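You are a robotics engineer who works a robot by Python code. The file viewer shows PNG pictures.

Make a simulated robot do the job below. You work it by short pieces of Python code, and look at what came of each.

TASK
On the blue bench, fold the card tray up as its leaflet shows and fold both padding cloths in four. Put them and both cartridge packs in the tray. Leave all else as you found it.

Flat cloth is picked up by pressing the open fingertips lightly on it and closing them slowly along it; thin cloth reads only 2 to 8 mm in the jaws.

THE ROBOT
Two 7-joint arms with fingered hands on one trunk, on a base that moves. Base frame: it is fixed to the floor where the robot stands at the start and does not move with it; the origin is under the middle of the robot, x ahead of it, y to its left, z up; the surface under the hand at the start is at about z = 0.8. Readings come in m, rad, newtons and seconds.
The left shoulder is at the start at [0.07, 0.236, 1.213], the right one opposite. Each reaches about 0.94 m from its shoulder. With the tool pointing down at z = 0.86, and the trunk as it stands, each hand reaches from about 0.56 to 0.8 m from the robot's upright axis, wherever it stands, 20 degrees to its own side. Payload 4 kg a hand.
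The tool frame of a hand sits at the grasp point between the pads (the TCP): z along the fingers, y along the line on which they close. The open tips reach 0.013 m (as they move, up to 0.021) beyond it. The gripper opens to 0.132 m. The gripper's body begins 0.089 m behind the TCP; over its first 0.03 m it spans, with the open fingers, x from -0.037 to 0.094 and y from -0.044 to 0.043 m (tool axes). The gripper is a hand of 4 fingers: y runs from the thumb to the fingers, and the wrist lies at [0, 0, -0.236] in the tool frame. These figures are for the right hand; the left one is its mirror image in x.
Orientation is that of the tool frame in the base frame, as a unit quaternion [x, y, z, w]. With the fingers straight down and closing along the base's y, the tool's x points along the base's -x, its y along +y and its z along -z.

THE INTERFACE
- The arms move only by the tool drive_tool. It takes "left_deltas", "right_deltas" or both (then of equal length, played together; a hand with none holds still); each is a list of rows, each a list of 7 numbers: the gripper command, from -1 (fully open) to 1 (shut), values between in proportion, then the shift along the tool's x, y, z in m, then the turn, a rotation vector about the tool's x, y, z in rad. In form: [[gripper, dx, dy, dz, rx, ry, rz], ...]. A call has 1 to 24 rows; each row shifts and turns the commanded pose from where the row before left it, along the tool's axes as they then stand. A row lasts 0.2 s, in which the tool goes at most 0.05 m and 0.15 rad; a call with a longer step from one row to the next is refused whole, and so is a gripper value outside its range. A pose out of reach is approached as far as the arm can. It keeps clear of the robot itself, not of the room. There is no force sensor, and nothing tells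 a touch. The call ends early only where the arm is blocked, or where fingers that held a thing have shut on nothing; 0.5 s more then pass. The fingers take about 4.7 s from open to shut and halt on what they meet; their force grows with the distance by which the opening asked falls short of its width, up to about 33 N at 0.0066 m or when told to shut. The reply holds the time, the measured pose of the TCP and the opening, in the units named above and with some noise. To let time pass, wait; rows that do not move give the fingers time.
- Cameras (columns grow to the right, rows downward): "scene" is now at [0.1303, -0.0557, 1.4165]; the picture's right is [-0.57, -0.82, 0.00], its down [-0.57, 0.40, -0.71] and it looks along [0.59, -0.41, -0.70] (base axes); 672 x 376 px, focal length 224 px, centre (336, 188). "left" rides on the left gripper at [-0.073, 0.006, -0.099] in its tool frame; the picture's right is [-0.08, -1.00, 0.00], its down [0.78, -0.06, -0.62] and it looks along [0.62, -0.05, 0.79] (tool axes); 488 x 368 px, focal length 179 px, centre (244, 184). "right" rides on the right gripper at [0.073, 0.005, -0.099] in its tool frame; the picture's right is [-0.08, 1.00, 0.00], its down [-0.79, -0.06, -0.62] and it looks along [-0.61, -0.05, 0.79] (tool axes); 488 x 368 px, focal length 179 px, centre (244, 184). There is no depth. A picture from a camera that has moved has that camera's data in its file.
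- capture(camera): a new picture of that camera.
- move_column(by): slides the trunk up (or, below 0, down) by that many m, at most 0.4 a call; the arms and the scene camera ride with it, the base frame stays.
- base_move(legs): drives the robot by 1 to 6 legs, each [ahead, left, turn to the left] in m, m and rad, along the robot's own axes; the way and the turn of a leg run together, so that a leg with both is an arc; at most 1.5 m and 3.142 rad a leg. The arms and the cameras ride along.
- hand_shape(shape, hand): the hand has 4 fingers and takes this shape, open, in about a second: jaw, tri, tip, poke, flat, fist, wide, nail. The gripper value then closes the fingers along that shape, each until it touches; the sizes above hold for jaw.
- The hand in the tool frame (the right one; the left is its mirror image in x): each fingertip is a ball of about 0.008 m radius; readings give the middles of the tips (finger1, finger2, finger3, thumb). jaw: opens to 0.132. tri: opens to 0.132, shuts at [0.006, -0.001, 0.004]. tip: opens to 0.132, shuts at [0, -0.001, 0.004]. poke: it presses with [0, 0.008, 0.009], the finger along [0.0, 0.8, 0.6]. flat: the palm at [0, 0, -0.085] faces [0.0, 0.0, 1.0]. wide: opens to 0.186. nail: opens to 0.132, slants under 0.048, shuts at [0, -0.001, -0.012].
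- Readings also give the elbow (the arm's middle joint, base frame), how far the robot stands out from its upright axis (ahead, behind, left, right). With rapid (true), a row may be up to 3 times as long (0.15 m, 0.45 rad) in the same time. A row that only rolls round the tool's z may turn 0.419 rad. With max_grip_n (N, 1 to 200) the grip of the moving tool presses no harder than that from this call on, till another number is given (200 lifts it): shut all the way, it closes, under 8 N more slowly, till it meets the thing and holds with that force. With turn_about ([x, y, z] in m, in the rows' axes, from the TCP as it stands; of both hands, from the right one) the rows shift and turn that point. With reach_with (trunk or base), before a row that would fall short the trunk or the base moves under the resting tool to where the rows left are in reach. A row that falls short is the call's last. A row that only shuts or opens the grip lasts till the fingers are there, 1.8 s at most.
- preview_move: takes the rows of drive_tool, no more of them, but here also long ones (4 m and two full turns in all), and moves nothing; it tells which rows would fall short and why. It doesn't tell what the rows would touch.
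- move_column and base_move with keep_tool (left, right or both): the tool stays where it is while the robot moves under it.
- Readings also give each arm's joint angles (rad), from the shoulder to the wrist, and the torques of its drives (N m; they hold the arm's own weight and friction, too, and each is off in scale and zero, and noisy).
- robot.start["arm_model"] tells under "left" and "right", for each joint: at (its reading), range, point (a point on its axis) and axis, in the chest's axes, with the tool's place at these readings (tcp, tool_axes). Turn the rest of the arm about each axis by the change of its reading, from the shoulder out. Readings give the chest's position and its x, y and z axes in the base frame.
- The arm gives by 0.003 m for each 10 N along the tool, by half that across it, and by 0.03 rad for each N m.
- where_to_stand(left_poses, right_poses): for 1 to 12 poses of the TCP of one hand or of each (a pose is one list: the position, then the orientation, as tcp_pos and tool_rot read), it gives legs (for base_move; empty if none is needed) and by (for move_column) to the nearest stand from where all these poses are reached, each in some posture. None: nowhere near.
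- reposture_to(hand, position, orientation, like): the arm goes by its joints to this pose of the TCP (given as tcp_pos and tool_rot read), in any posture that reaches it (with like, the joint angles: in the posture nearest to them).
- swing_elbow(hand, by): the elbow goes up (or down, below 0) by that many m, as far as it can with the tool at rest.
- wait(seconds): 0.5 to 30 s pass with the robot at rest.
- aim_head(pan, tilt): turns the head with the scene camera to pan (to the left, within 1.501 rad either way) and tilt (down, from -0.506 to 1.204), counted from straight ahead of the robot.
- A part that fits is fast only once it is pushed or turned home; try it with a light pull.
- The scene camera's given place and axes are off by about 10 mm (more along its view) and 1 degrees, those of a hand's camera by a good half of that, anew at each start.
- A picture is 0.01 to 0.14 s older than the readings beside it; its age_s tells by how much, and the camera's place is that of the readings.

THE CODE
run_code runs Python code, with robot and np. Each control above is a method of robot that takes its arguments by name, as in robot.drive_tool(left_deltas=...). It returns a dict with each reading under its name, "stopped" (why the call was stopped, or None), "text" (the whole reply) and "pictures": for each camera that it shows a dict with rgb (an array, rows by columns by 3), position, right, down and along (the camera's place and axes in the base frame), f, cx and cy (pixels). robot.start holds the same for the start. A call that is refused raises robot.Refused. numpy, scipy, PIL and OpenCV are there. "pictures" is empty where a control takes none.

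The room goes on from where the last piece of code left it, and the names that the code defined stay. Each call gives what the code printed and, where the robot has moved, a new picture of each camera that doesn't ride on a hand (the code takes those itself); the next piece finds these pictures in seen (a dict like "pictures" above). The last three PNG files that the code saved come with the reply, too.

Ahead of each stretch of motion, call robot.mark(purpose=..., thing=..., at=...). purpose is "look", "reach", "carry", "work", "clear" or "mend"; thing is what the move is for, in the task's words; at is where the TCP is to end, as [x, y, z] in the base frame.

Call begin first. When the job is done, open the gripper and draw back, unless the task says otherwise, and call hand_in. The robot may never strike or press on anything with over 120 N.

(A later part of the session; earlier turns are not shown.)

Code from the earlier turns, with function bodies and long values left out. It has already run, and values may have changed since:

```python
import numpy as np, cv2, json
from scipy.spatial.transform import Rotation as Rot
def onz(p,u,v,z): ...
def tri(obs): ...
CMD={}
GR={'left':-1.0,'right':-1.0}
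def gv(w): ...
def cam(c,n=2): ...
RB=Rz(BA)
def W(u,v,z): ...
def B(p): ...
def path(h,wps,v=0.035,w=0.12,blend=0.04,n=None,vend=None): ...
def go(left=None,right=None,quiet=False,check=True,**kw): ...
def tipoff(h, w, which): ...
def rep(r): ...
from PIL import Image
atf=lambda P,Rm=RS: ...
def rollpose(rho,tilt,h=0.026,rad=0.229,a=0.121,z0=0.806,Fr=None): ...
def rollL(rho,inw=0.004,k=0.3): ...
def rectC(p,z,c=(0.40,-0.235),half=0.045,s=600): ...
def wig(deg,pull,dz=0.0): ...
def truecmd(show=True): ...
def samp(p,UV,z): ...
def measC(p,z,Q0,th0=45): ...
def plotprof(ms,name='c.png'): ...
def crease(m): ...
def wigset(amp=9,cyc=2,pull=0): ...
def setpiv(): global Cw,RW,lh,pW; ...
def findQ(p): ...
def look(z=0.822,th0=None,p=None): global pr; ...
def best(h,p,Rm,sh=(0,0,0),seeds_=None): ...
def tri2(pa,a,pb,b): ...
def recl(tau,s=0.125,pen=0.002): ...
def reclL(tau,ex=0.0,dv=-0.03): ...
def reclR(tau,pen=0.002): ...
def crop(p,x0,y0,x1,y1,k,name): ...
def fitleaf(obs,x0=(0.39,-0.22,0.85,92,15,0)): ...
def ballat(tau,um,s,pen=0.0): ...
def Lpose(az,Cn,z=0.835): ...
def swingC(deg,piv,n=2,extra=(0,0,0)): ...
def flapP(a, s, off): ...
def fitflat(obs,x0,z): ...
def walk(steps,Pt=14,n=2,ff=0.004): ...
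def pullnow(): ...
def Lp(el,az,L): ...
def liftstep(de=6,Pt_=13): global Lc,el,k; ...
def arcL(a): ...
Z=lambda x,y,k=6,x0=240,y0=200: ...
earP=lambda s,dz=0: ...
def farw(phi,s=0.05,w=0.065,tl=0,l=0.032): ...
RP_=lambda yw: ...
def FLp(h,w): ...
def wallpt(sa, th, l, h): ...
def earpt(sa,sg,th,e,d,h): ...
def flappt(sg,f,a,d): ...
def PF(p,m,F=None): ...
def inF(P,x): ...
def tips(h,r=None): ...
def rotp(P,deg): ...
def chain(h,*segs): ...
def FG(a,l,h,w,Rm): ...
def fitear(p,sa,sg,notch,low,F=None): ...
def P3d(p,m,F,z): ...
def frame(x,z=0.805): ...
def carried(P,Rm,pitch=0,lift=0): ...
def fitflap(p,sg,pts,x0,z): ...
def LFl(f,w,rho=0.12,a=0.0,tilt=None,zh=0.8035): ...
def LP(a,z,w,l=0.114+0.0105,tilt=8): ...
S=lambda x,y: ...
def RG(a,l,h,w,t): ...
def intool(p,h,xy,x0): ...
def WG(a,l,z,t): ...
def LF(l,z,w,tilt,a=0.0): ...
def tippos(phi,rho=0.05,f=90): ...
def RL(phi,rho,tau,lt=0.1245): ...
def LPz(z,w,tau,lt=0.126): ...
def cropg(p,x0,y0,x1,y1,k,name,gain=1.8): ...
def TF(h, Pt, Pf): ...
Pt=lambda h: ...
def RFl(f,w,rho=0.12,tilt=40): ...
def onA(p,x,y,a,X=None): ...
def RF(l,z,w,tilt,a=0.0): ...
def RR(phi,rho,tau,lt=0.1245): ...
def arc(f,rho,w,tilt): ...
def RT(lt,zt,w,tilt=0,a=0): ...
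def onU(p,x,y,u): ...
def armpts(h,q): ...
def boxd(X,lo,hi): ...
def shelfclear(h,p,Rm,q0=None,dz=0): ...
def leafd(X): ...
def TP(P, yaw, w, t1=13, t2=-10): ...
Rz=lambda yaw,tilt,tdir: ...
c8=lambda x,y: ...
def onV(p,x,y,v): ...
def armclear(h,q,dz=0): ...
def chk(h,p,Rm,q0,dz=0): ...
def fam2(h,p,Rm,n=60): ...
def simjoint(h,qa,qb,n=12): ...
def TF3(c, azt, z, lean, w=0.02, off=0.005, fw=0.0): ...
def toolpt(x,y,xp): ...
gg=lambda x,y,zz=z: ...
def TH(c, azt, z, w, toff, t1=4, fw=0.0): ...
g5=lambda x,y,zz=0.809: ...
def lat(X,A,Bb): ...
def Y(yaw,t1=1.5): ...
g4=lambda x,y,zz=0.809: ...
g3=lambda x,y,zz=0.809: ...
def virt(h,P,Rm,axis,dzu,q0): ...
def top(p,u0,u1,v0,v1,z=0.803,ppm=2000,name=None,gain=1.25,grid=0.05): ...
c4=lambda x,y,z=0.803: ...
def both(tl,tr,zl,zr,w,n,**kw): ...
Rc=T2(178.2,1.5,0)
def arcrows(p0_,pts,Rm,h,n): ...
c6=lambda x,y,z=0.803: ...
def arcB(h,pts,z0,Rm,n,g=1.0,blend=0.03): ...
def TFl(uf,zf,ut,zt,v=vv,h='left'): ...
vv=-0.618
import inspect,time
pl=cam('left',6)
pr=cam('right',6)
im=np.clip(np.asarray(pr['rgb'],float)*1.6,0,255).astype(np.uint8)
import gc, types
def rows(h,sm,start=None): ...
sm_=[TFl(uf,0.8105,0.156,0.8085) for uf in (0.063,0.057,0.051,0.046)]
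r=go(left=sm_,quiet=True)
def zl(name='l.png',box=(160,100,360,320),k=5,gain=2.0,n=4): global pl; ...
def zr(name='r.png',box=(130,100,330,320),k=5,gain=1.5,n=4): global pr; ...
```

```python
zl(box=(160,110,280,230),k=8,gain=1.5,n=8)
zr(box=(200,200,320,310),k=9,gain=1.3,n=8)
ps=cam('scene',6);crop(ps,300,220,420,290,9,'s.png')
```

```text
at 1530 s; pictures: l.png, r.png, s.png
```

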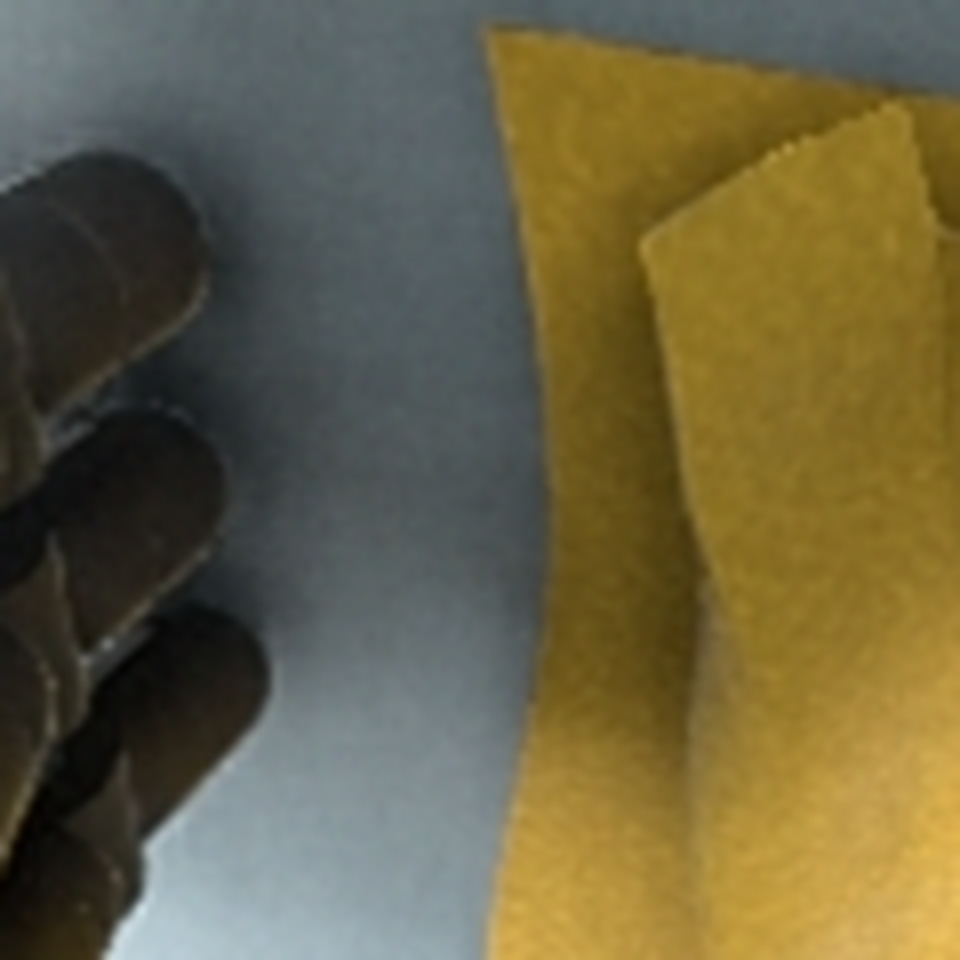

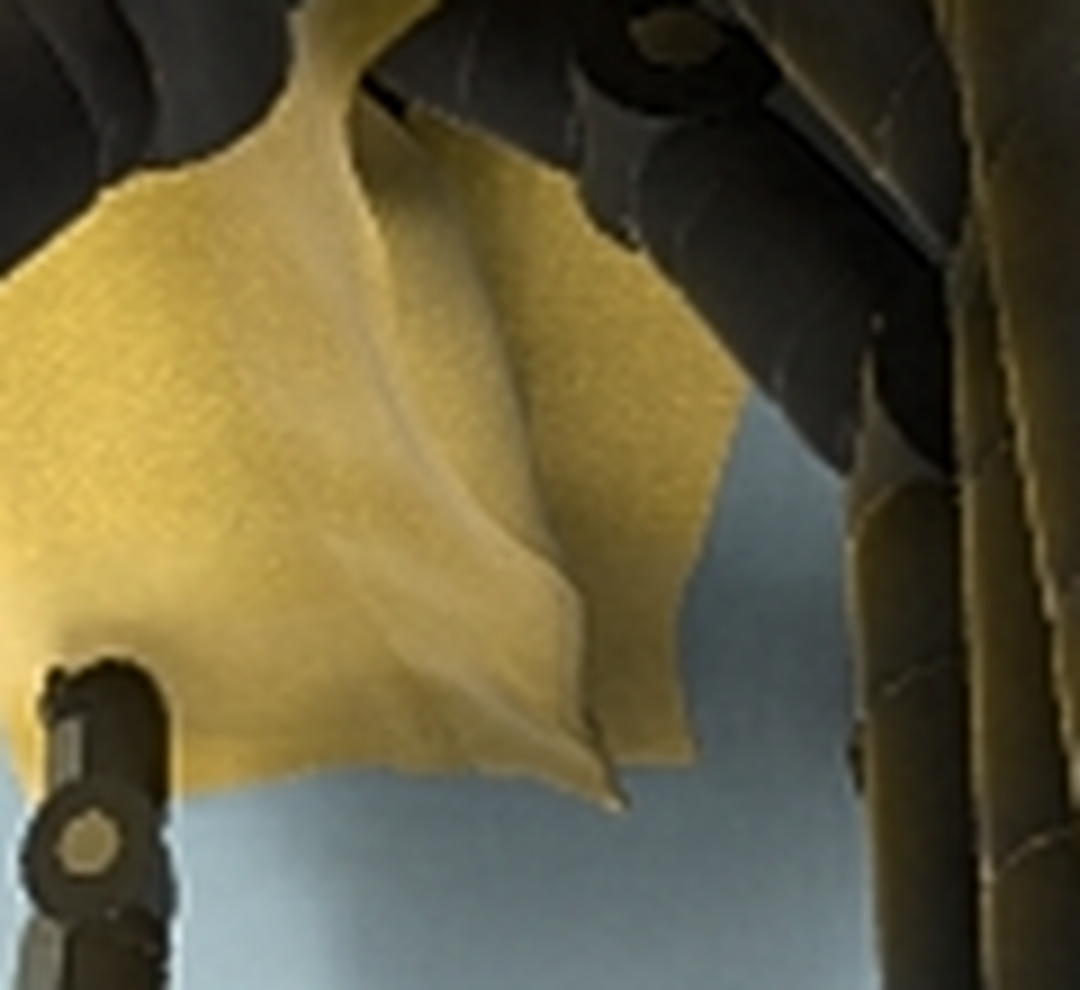

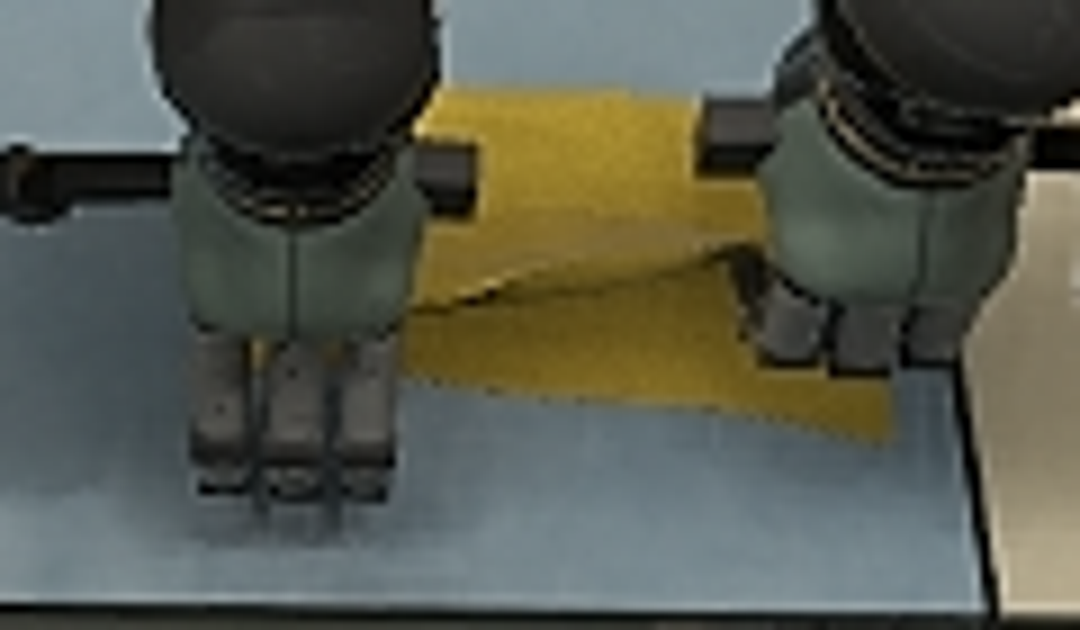

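```python
zl(box=(200,100,400,320),k=5,gain=1.5,n=8)
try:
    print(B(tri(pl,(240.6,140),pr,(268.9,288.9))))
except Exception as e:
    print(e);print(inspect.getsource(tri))
print([np.round(B(t),4) for t in tips('left')])
top(pl,0.0,0.25,-0.85,-0.55,0.805,3000,'t.png')
```

```text
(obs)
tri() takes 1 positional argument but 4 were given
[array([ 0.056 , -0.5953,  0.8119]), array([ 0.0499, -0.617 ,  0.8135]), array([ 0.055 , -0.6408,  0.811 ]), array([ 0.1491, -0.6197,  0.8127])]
at 1530 s; pictures: l.png, t.png
```

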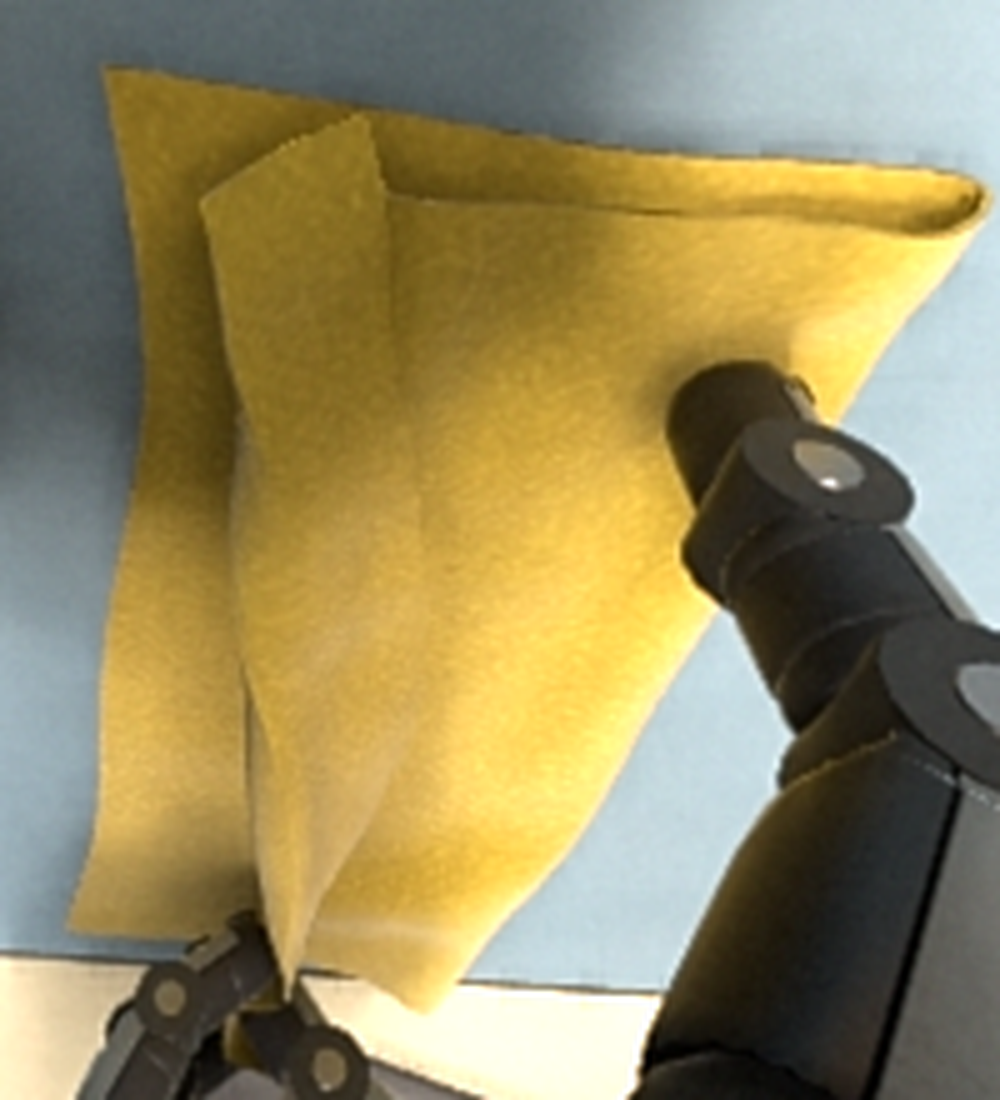

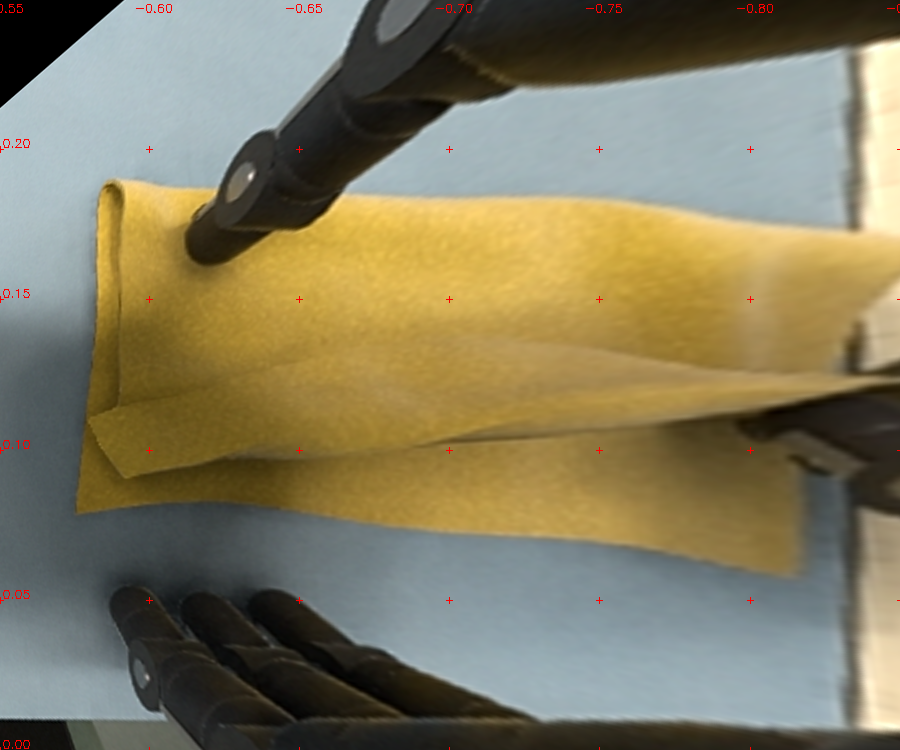

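```python
robot.mark(purpose='mend',thing='yellow padding cloth',at=list(W(0.145,-0.79,0.85)))
pR,RR_=CMD['right'];print(B(pR),np.round(RB.T@RR_,2))
pL,RL_=CMD['left']
smr=path('right',[(pR+RB@np.array([-0.012,0,0.0]),RR_,gv(0.03)),(pR+RB@np.array([-0.022,0,0.012]),RR_,gv(0.04)),(W(0.11,-0.792,0.862),Rc,gv(0.04))],v=0.02,blend=0.01)
sml=path('left',[(pL+np.array([0,0,0.025]),RL_,GR['left']),(W(0.135,-0.615,0.86),Rc,gv(0.06))],v=0.02,blend=0.01,n=len(smr))
r=go(left=sml,right=smr,quiet=True);rep(r)
time.sleep(1.0)
zl(box=(140,60,340,280),gain=1.5);zr(box=(150,60,350,280),gain=1.3)
ps=cam('scene',4);crop(ps,300,200,420,290,8,'s.png')
```

```text
[ 0.101  -0.794   0.8266] [[-0.03 -1.   -0.03]
 [-1.    0.03  0.  ]
 [-0.    0.03 -1.  ]]
l at [ 0.1355 -0.6159  0.8593] err [ 0.5 -0.9 -0.7] F [-0.6 -0.1 -1.2] tip 18.3 | r at [ 0.1111 -0.7925  0.8618] err [ 1.1 -0.5 -0.2] F [1.5 0.1 3.6] tip 6.2 |  None
at 1533 s; pictures: scene, l.png, r.png, s.png
```

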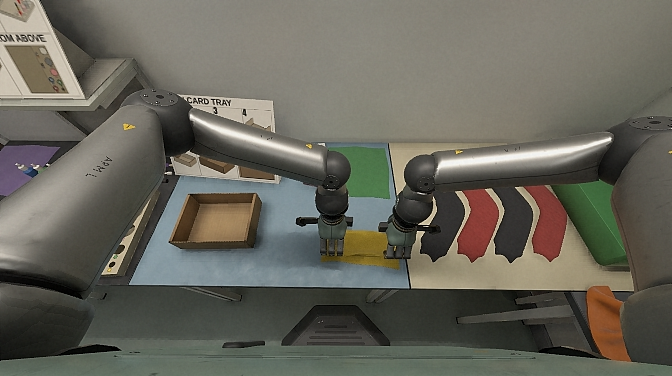

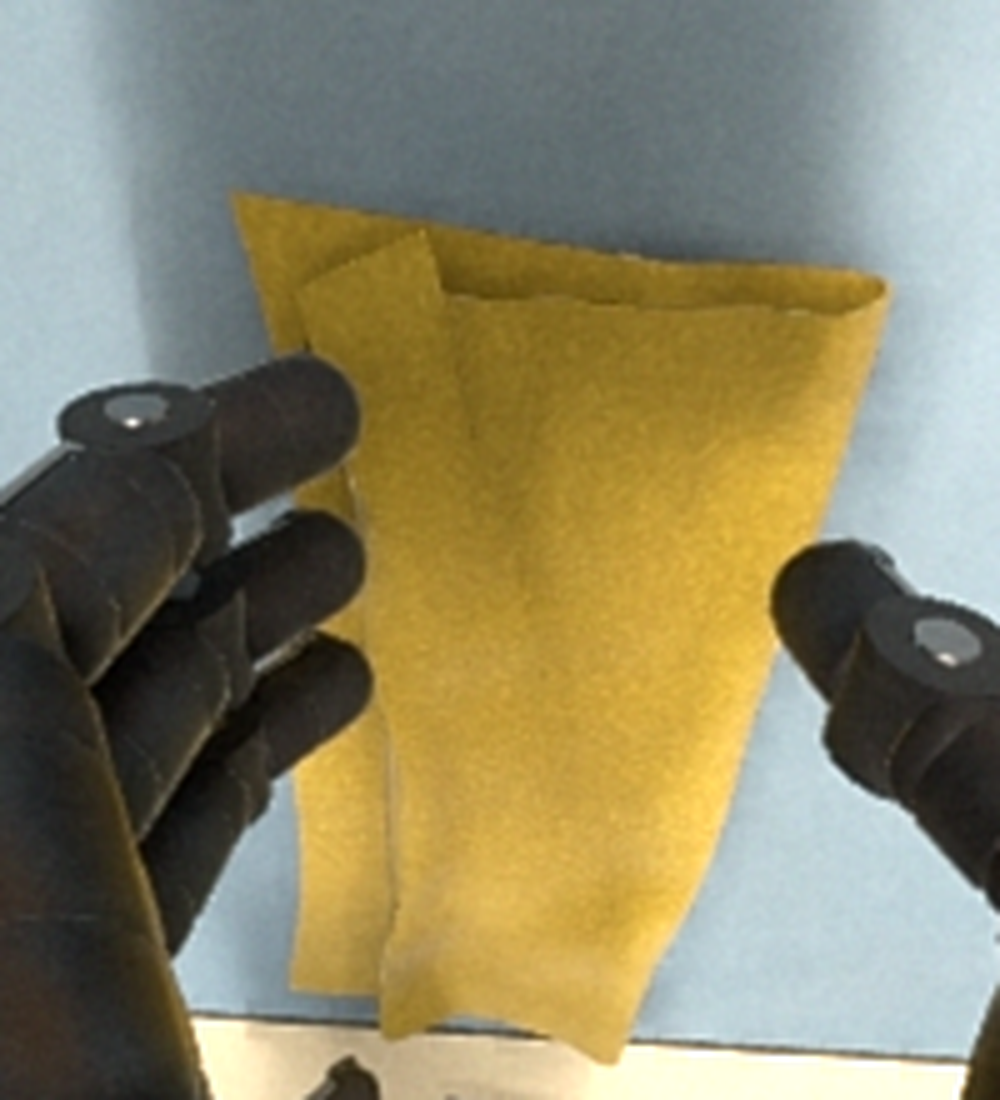

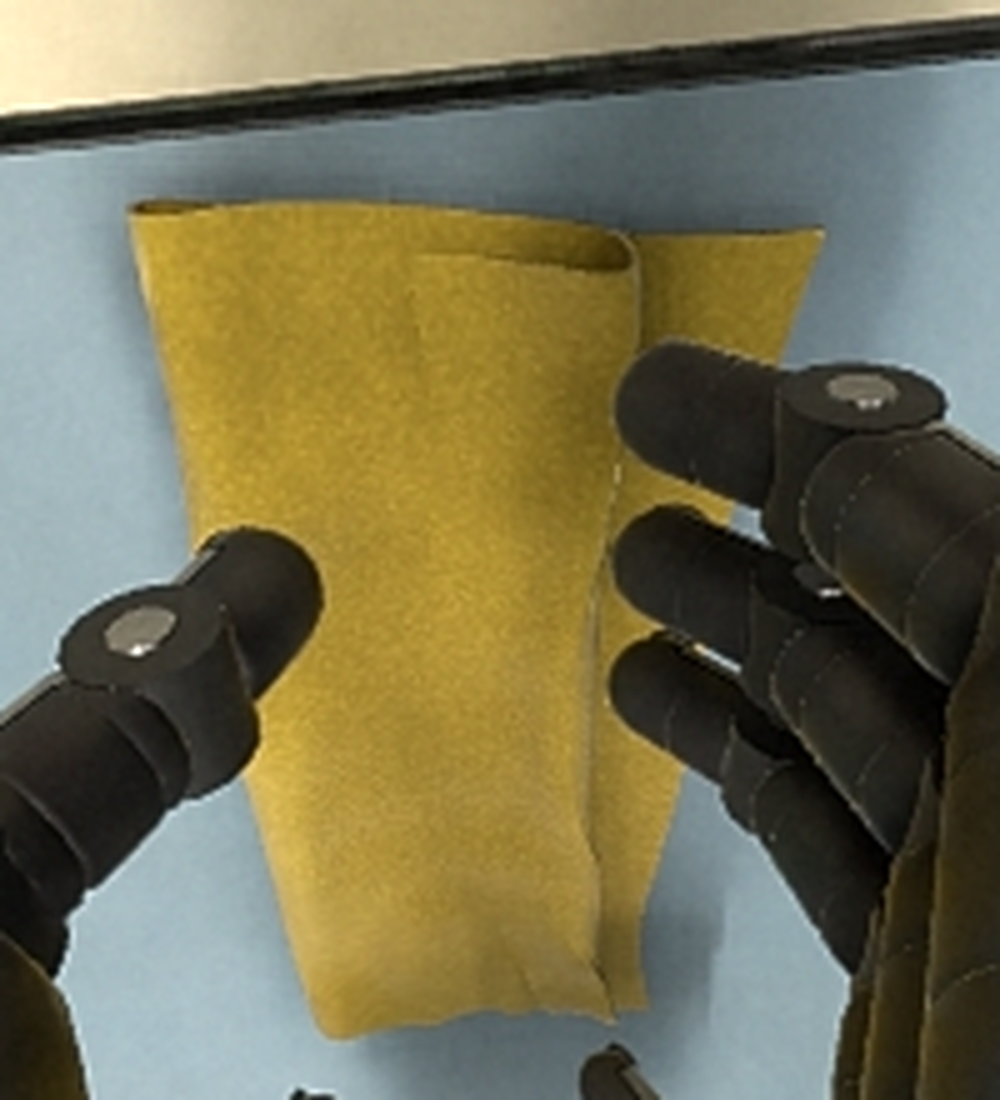

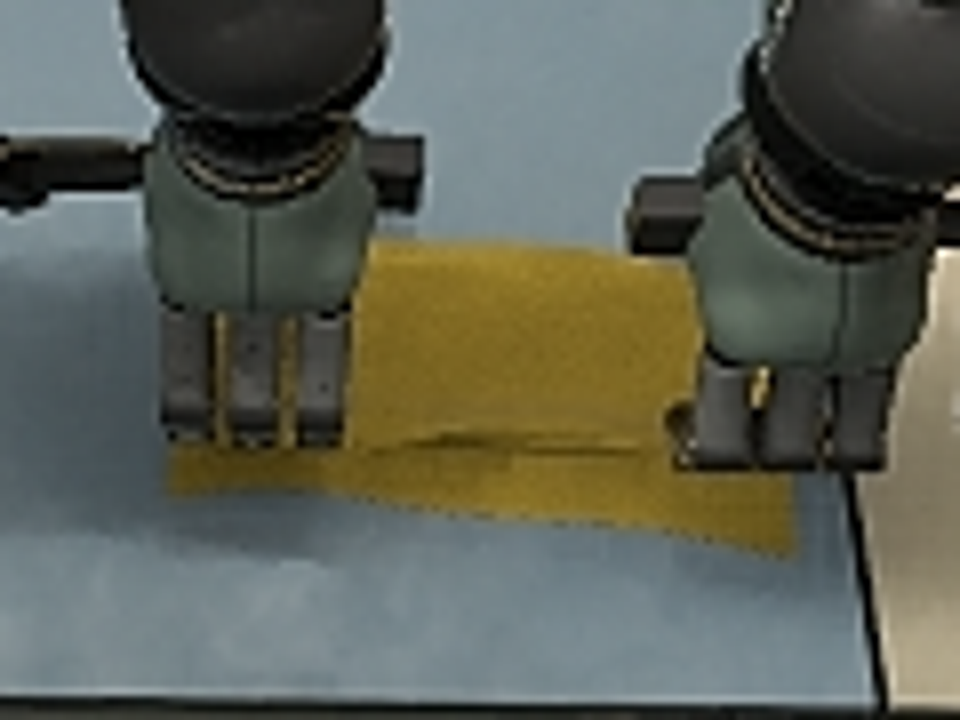

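```python
a_=top(pl,0.03,0.22,-0.85,-0.55,0.807,4000,None,gain=1.5);b_=top(pr,0.03,0.22,-0.85,-0.55,0.804,4000,None,gain=1.3)
Image.fromarray(np.vstack([a_,b_])).save('t.png')
def L5(x,y,z,box=(140,60)): return np.round(B(onz(pl,box[0]+x/5,box[1]+y/5,z)),4)
def R5(x,y,z,box=(150,60)): return np.round(B(onz(pr,box[0]+x/5,box[1]+y/5,z)),4)
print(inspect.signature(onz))
print('L',L5(232,192,.805),L5(888,285,.81),L5(300,292,.812),L5(425,232,.81))
print('R',R5(822,232,.801),R5(130,208,.806),R5(635,245,.812),R5(415,255,.806))
```

```text
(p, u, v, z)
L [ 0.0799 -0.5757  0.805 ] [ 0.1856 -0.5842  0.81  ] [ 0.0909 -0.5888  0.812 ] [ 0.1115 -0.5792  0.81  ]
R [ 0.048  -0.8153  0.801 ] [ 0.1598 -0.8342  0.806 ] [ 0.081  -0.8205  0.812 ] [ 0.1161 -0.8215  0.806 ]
at 1533 s; pictures: t.png
```

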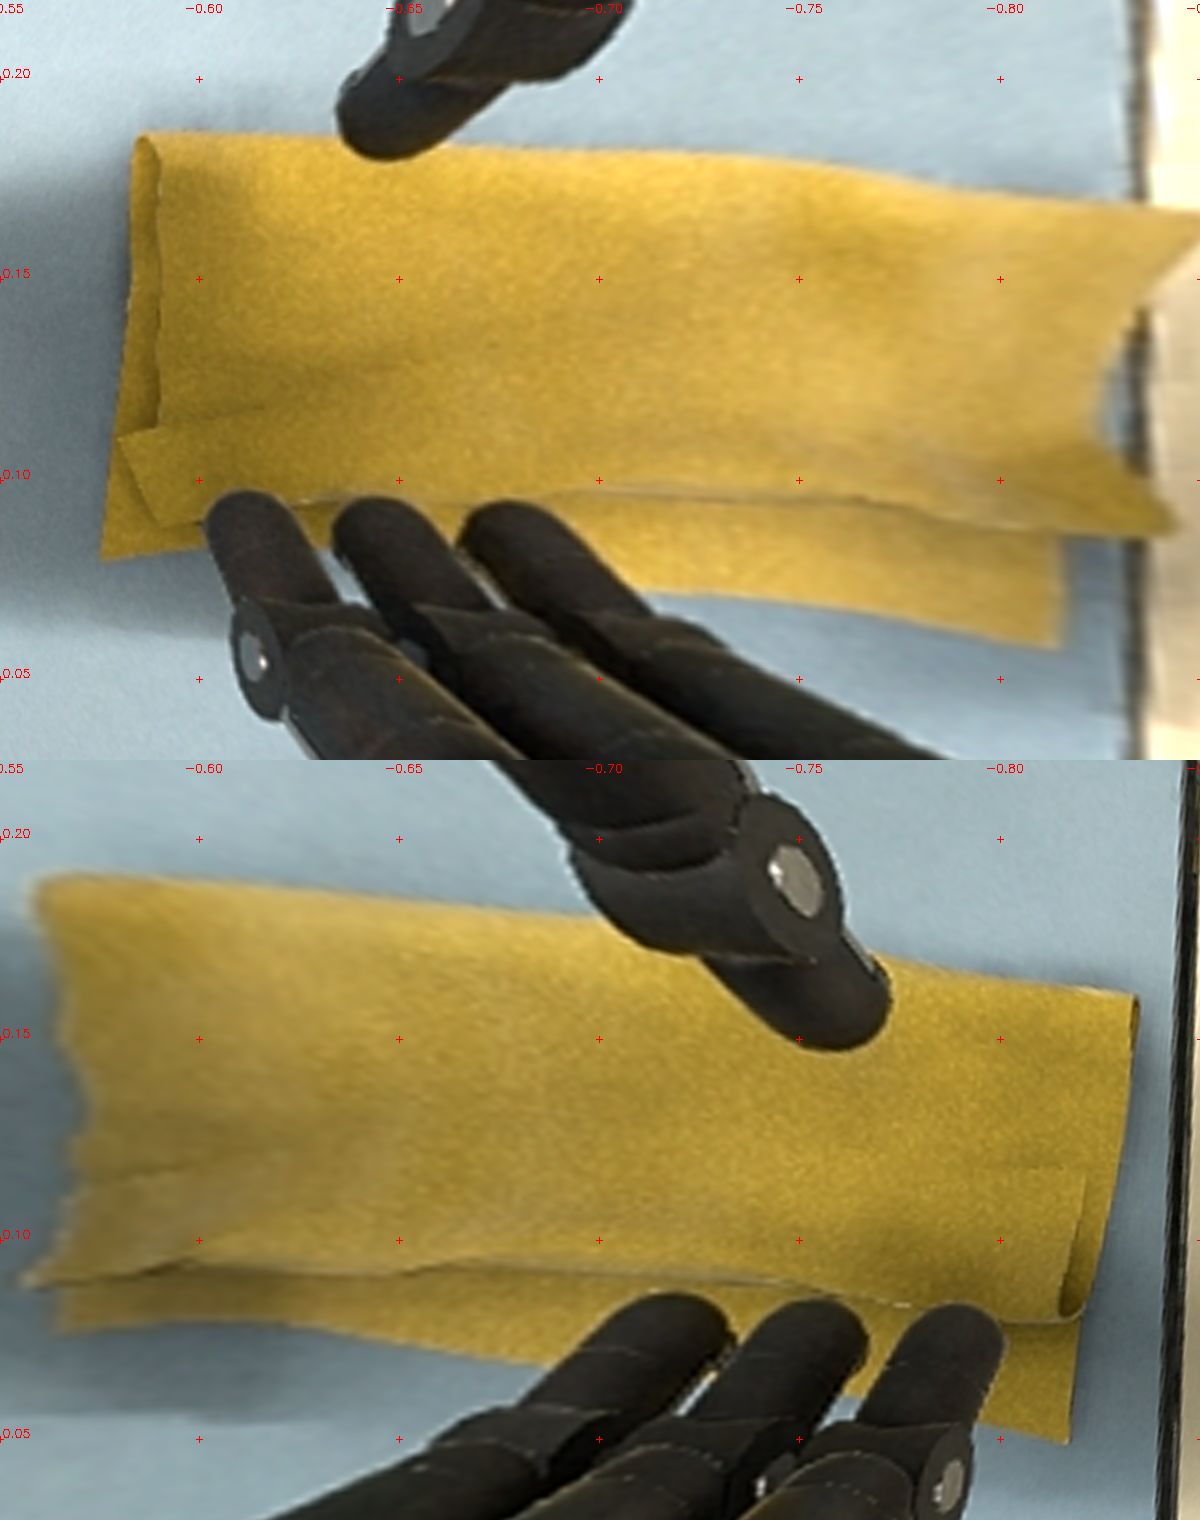

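```python
def PP(h,uc,vc,dd,zf,az=176,dzt=0.0015):
    e=RB@np.array([np.cos(np.radians(az)),np.sin(np.radians(az)),0])
    c=W(uc,vc,zf);return TF(h,c-e*dd/2-np.array([0,0,dzt]),c+e*dd/2)
robot.mark(purpose='mend',thing='yellow padding cloth',at=list(W(0.15,-0.79,0.812)))
cL=(0.171,-0.618);cR=(0.1505,-0.79)
sml=path('left',[PP('left',*cL,0.048,0.838),PP('left',*cL,0.048,0.822)],v=0.02,blend=0.015,n=6)
smr=path('right',[PP('right',*cR,0.048,0.836),PP('right',*cR,0.048,0.819)],v=0.02,blend=0.015,n=6)
r=go(left=sml,right=smr,quiet=True);rl0=r00=r;rep(r)
r=go(left=[PP('left',*cL,0.048,z) for z in (0.816,0.8125,0.811)],right=[PP('right',*cR,0.048,z) for z in (0.813,0.809,0.8075)],quiet=True);rep(r)
zl(box=(150,100,350,300),gain=1.7);zr(box=(140,100,340,300),gain=1.4)
for h in ('left','right'): print(h,[np.round(B(t),4) for t in tips(h)])
```

```text
l at [ 0.1712 -0.6188  0.8257] err [ 0.7 -0.9 -0.1] F [0. 0. 0.] tip 0.0 | r at [ 0.1508 -0.7906  0.822 ] err [ 0.8 -0.6 -0.8] F [0. 0. 0.] tip 0.0 |  None
l at [ 0.1713 -0.6185  0.8171] err [ 0.9 -0.5  2.3] F [0.9 2.  6.6] tip 2.8 | r at [ 0.1507 -0.79    0.8135] err [ 0.7 -0.1  2.2] F [ 0.4 -0.5  6. ] tip 1.5 |  None
left [array([ 0.1504, -0.5936,  0.8139]), array([ 0.148 , -0.6161,  0.8135]), array([ 0.1464, -0.64  ,  0.8123]), array([ 0.1957, -0.6205,  0.8128])]
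right [array([ 0.1263, -0.8111,  0.8094]), array([ 0.1281, -0.7889,  0.8099]), array([ 0.1296, -0.7652,  0.8099]), array([ 0.1754, -0.7914,  0.8096])]
at 1536 s; pictures: scene, l.png, r.png
```

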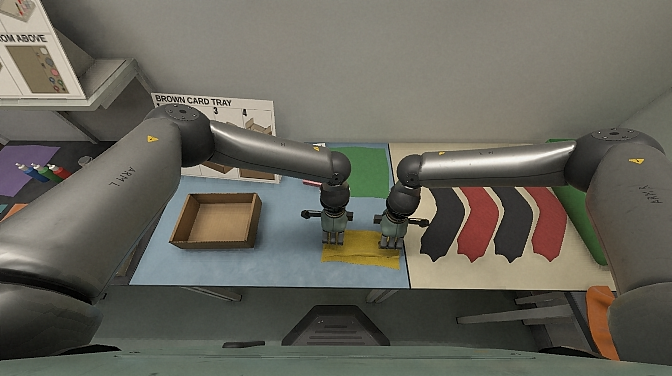

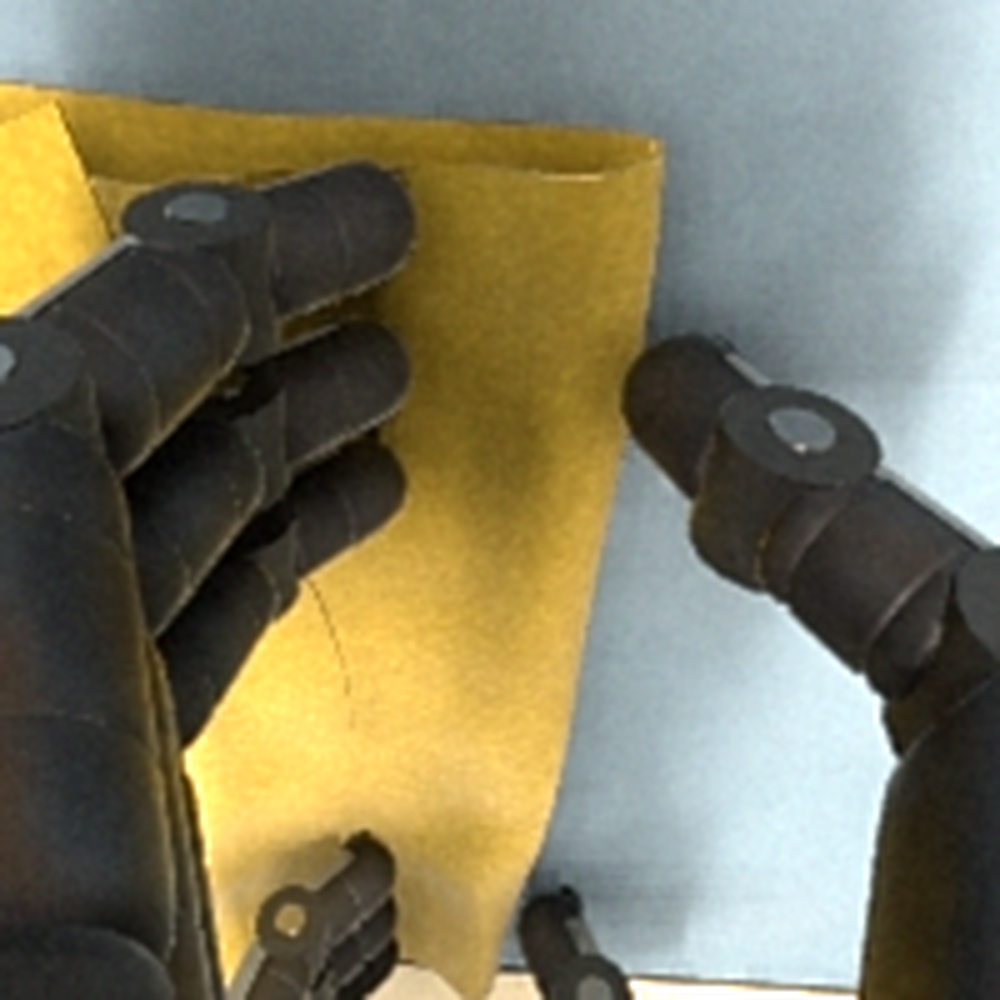

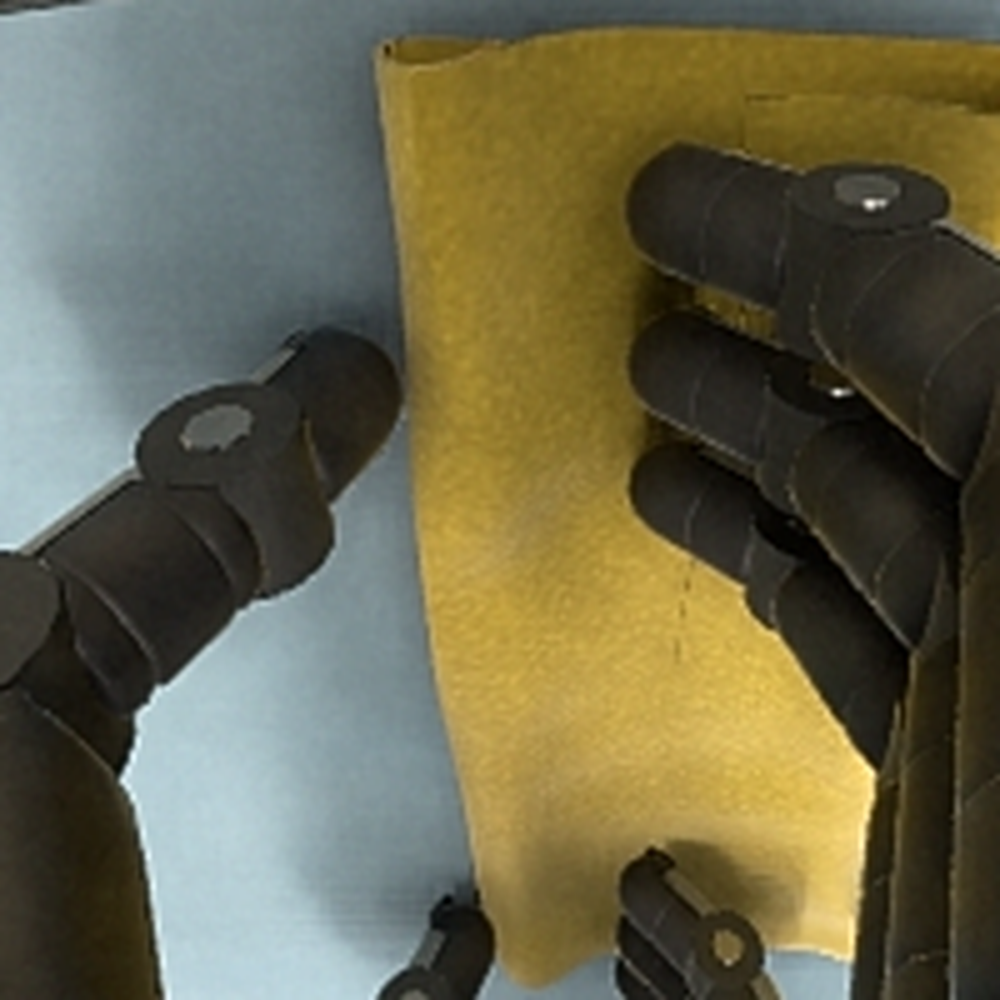

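```python
def closing(h,uc,vc,d0,zf,az=176,n=8,share=0.5,dzt=0.0015,d1=0.0175):
    # share: part of the closing done by the fingers
    e=np.array([np.cos(np.radians(az)),np.sin(np.radians(az))]);out=[]
    R0=PP(h,uc,vc,d0,zf,az,dzt)[1]
    for dd in np.linspace(d0,d1,n+1)[1:]:
        c=np.array([uc,vc])+e*(d0-dd)*(0.5-share)
        w=max(dd-0.0175,0)
        Pm=W(c[0],c[1],zf-dzt/2)
        p=Pm-R0@(tipoff(h,w,'thumb')+tipoff(h,w,'f2'))/2
        out.append((p,R0,gv(w)))
    return out
sml=closing('left',*cL,0.048,0.8117,share=0.3);smr=closing('right',*cR,0.048,0.808,share=0.3)
print(np.round(rows('left',sml),4)[:3])
r=go(left=sml+sml[-1:],right=smr+smr[-1:],quiet=True,max_grip_n=12);rep(r)
print(r['left_opening'] if 'left_opening' in r else [k for k in r if 'left' in k])
time.sleep(0.5)
zl(box=(150,100,350,300),gain=1.7);zr(box=(140,100,340,300),gain=1.4)
```

```text
[[ 0.5956 -0.      0.0008 -0.0007  0.      0.      0.    ]
 [ 0.6534 -0.      0.0008  0.      0.      0.      0.    ]
 [ 0.7112  0.      0.0008  0.      0.      0.      0.    ]]
l at [ 0.165  -0.6184  0.8161] err [ 0.6 -0.9  0.6] F [ 0.6 -0.4  2.3] tip 20.9 | r at [ 0.145  -0.7895  0.8132] err [1.1 0.  1.4] F [1.  1.4 1.1] tip 19.0 |  None
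['left_tcp_pos', 'left_tool_rot', 'left_gripper_width', 'left_shape', 'left_fingertips', 'left_joint angles', 'left_joint torques', 'left_elbow', "left joints allow a turn about the tool's z of", 'trunk travel left (down, up)']
at 1539 s; pictures: scene, l.png, r.png
```

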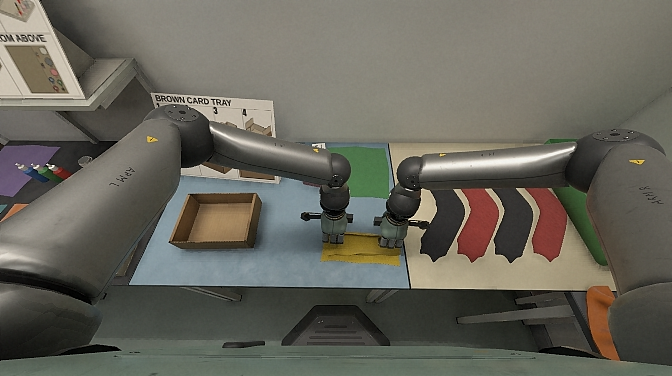

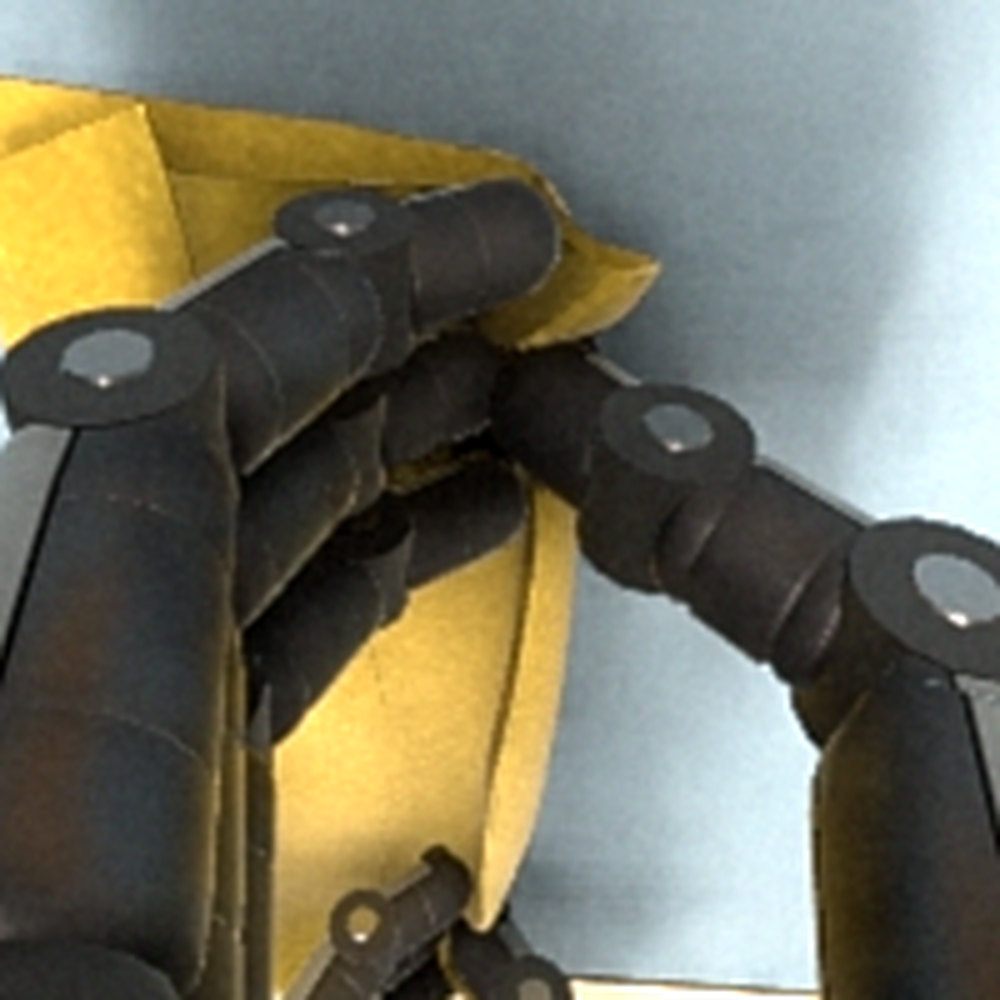

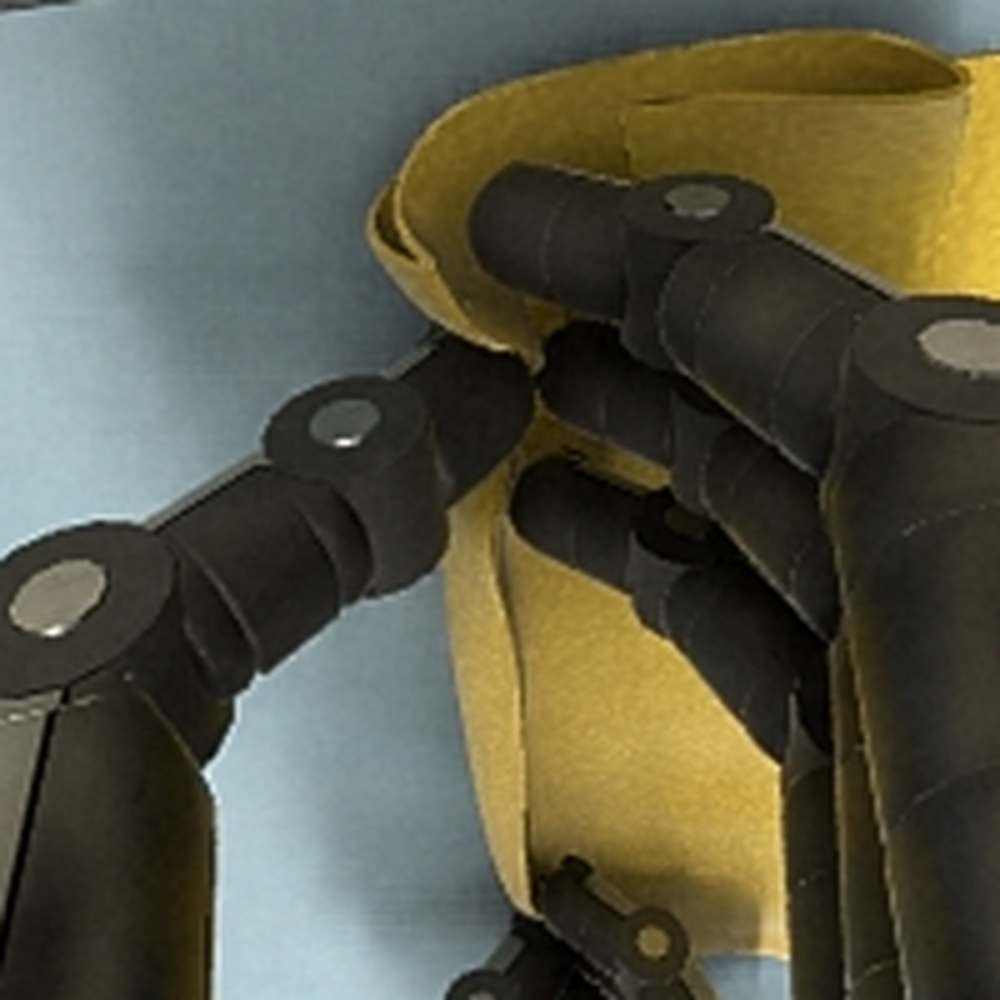

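```python
print(r['left_gripper_width'],r['right_gripper_width'])
for h in ('left','right'): print(h,np.round(r[h+'_fingertips'],4))
zl(box=(220,140,300,220),k=12,gain=3,n=10);zr(box=(205,140,285,220),k=12,gain=2.5,n=10)
```

```text
0.0047 0.0042
left [[-0.0236  0.0049  0.0033]
 [-0.0001  0.009   0.0044]
 [ 0.0229  0.0044  0.0027]
 [-0.0001 -0.0047 -0.0001]]
right [[ 0.0234  0.004   0.0037]
 [-0.0002  0.0107  0.0049]
 [-0.0231  0.0044  0.003 ]
 [-0.0003 -0.0068  0.0006]]
at 1539 s; pictures: l.png, r.png
```

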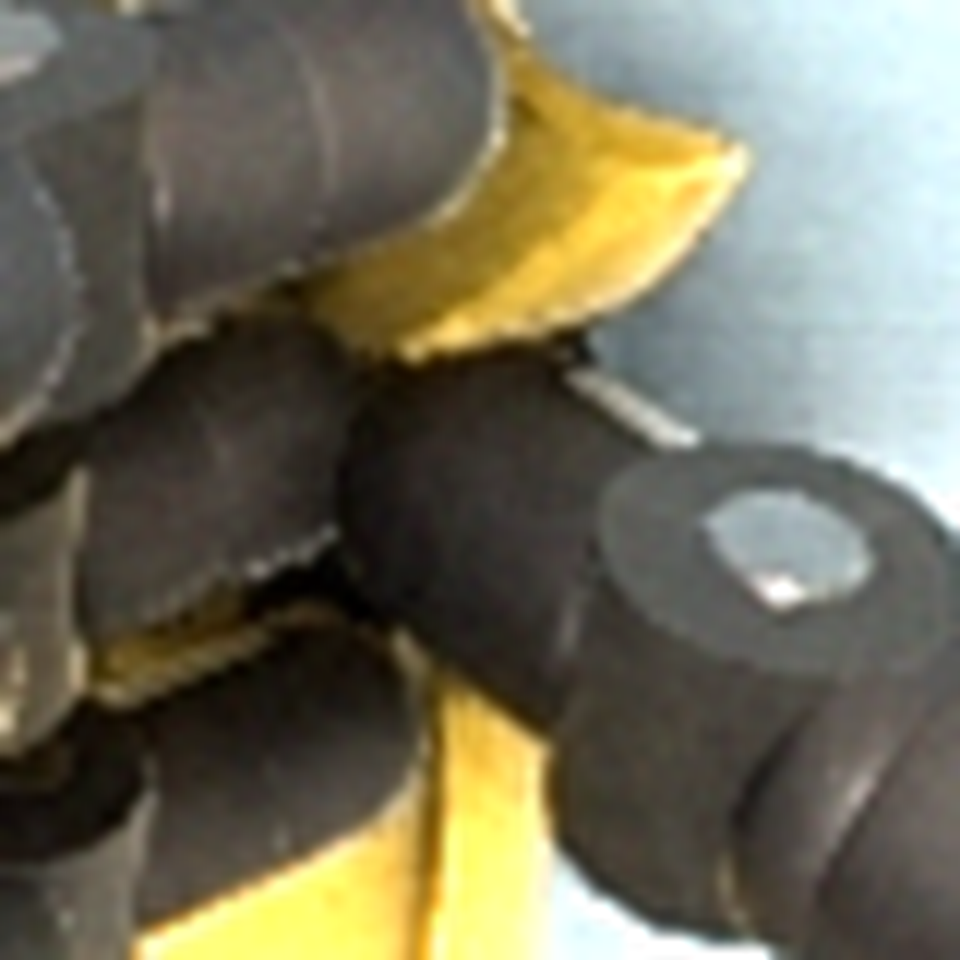

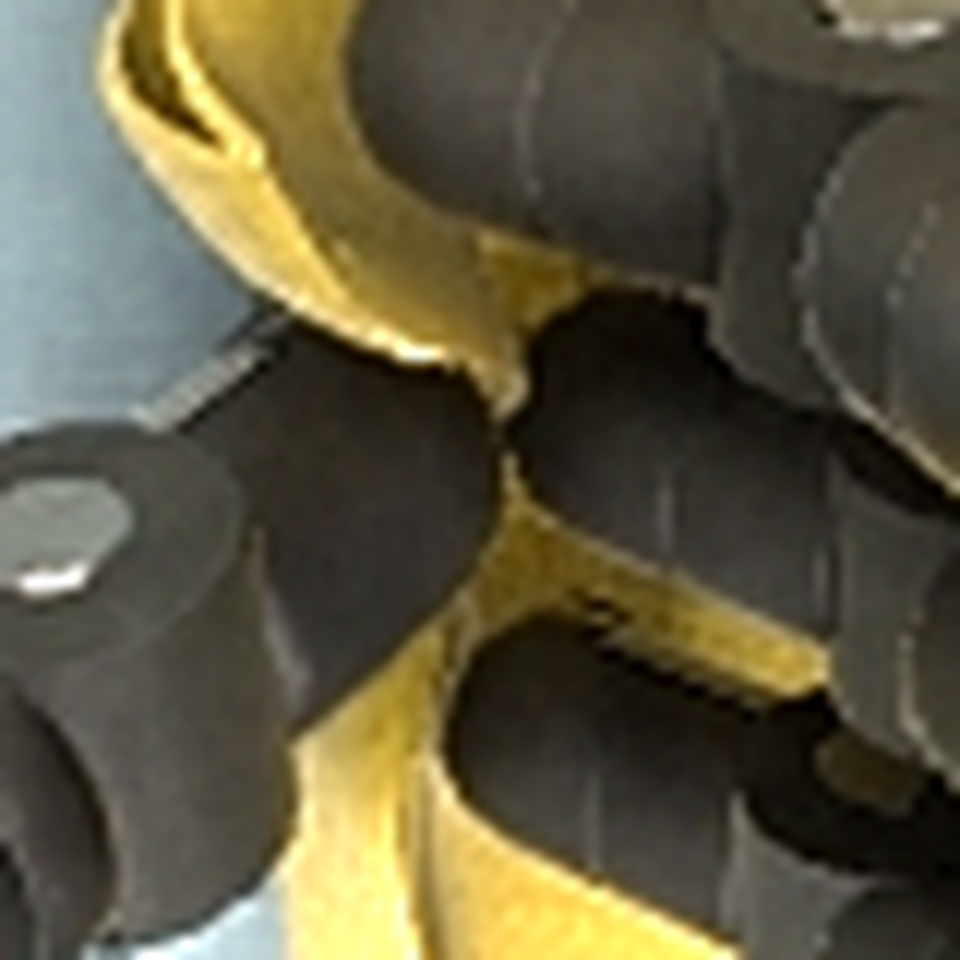

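```python
def shift(h,du,dv,dz,R=None,g_=None):
    p,Rm=CMD[h];return (p+RB@np.array([du,dv,dz]),Rm if R is None else R,GR[h] if g_ is None else g_)
r=go(left=[shift('left',-0.001*i,0,z) for i,z in enumerate((0.004,0.012,0.022))],right=[shift('right',-0.001*i,0,z) for i,z in enumerate((0.004,0.012,0.022))],quiet=True);rep(r)
print(r['left_gripper_width'],r['right_gripper_width']);time.sleep(0.5)
zl(box=(150,100,350,300),gain=1.7);zr(box=(140,100,340,300),gain=1.4)
```

```text
l at [ 0.1623 -0.6178  0.837 ] err [-0.1 -0.2 -0.5] F [0.4 0.3 0.1] tip 24.0 | r at [ 0.1421 -0.7898  0.834 ] err [ 0.2 -0.3  0.2] F [ 0.8  0.1 -1.1] tip 21.3 |  None
0.0 0.0023
at 1540 s; pictures: scene, l.png, r.png
```

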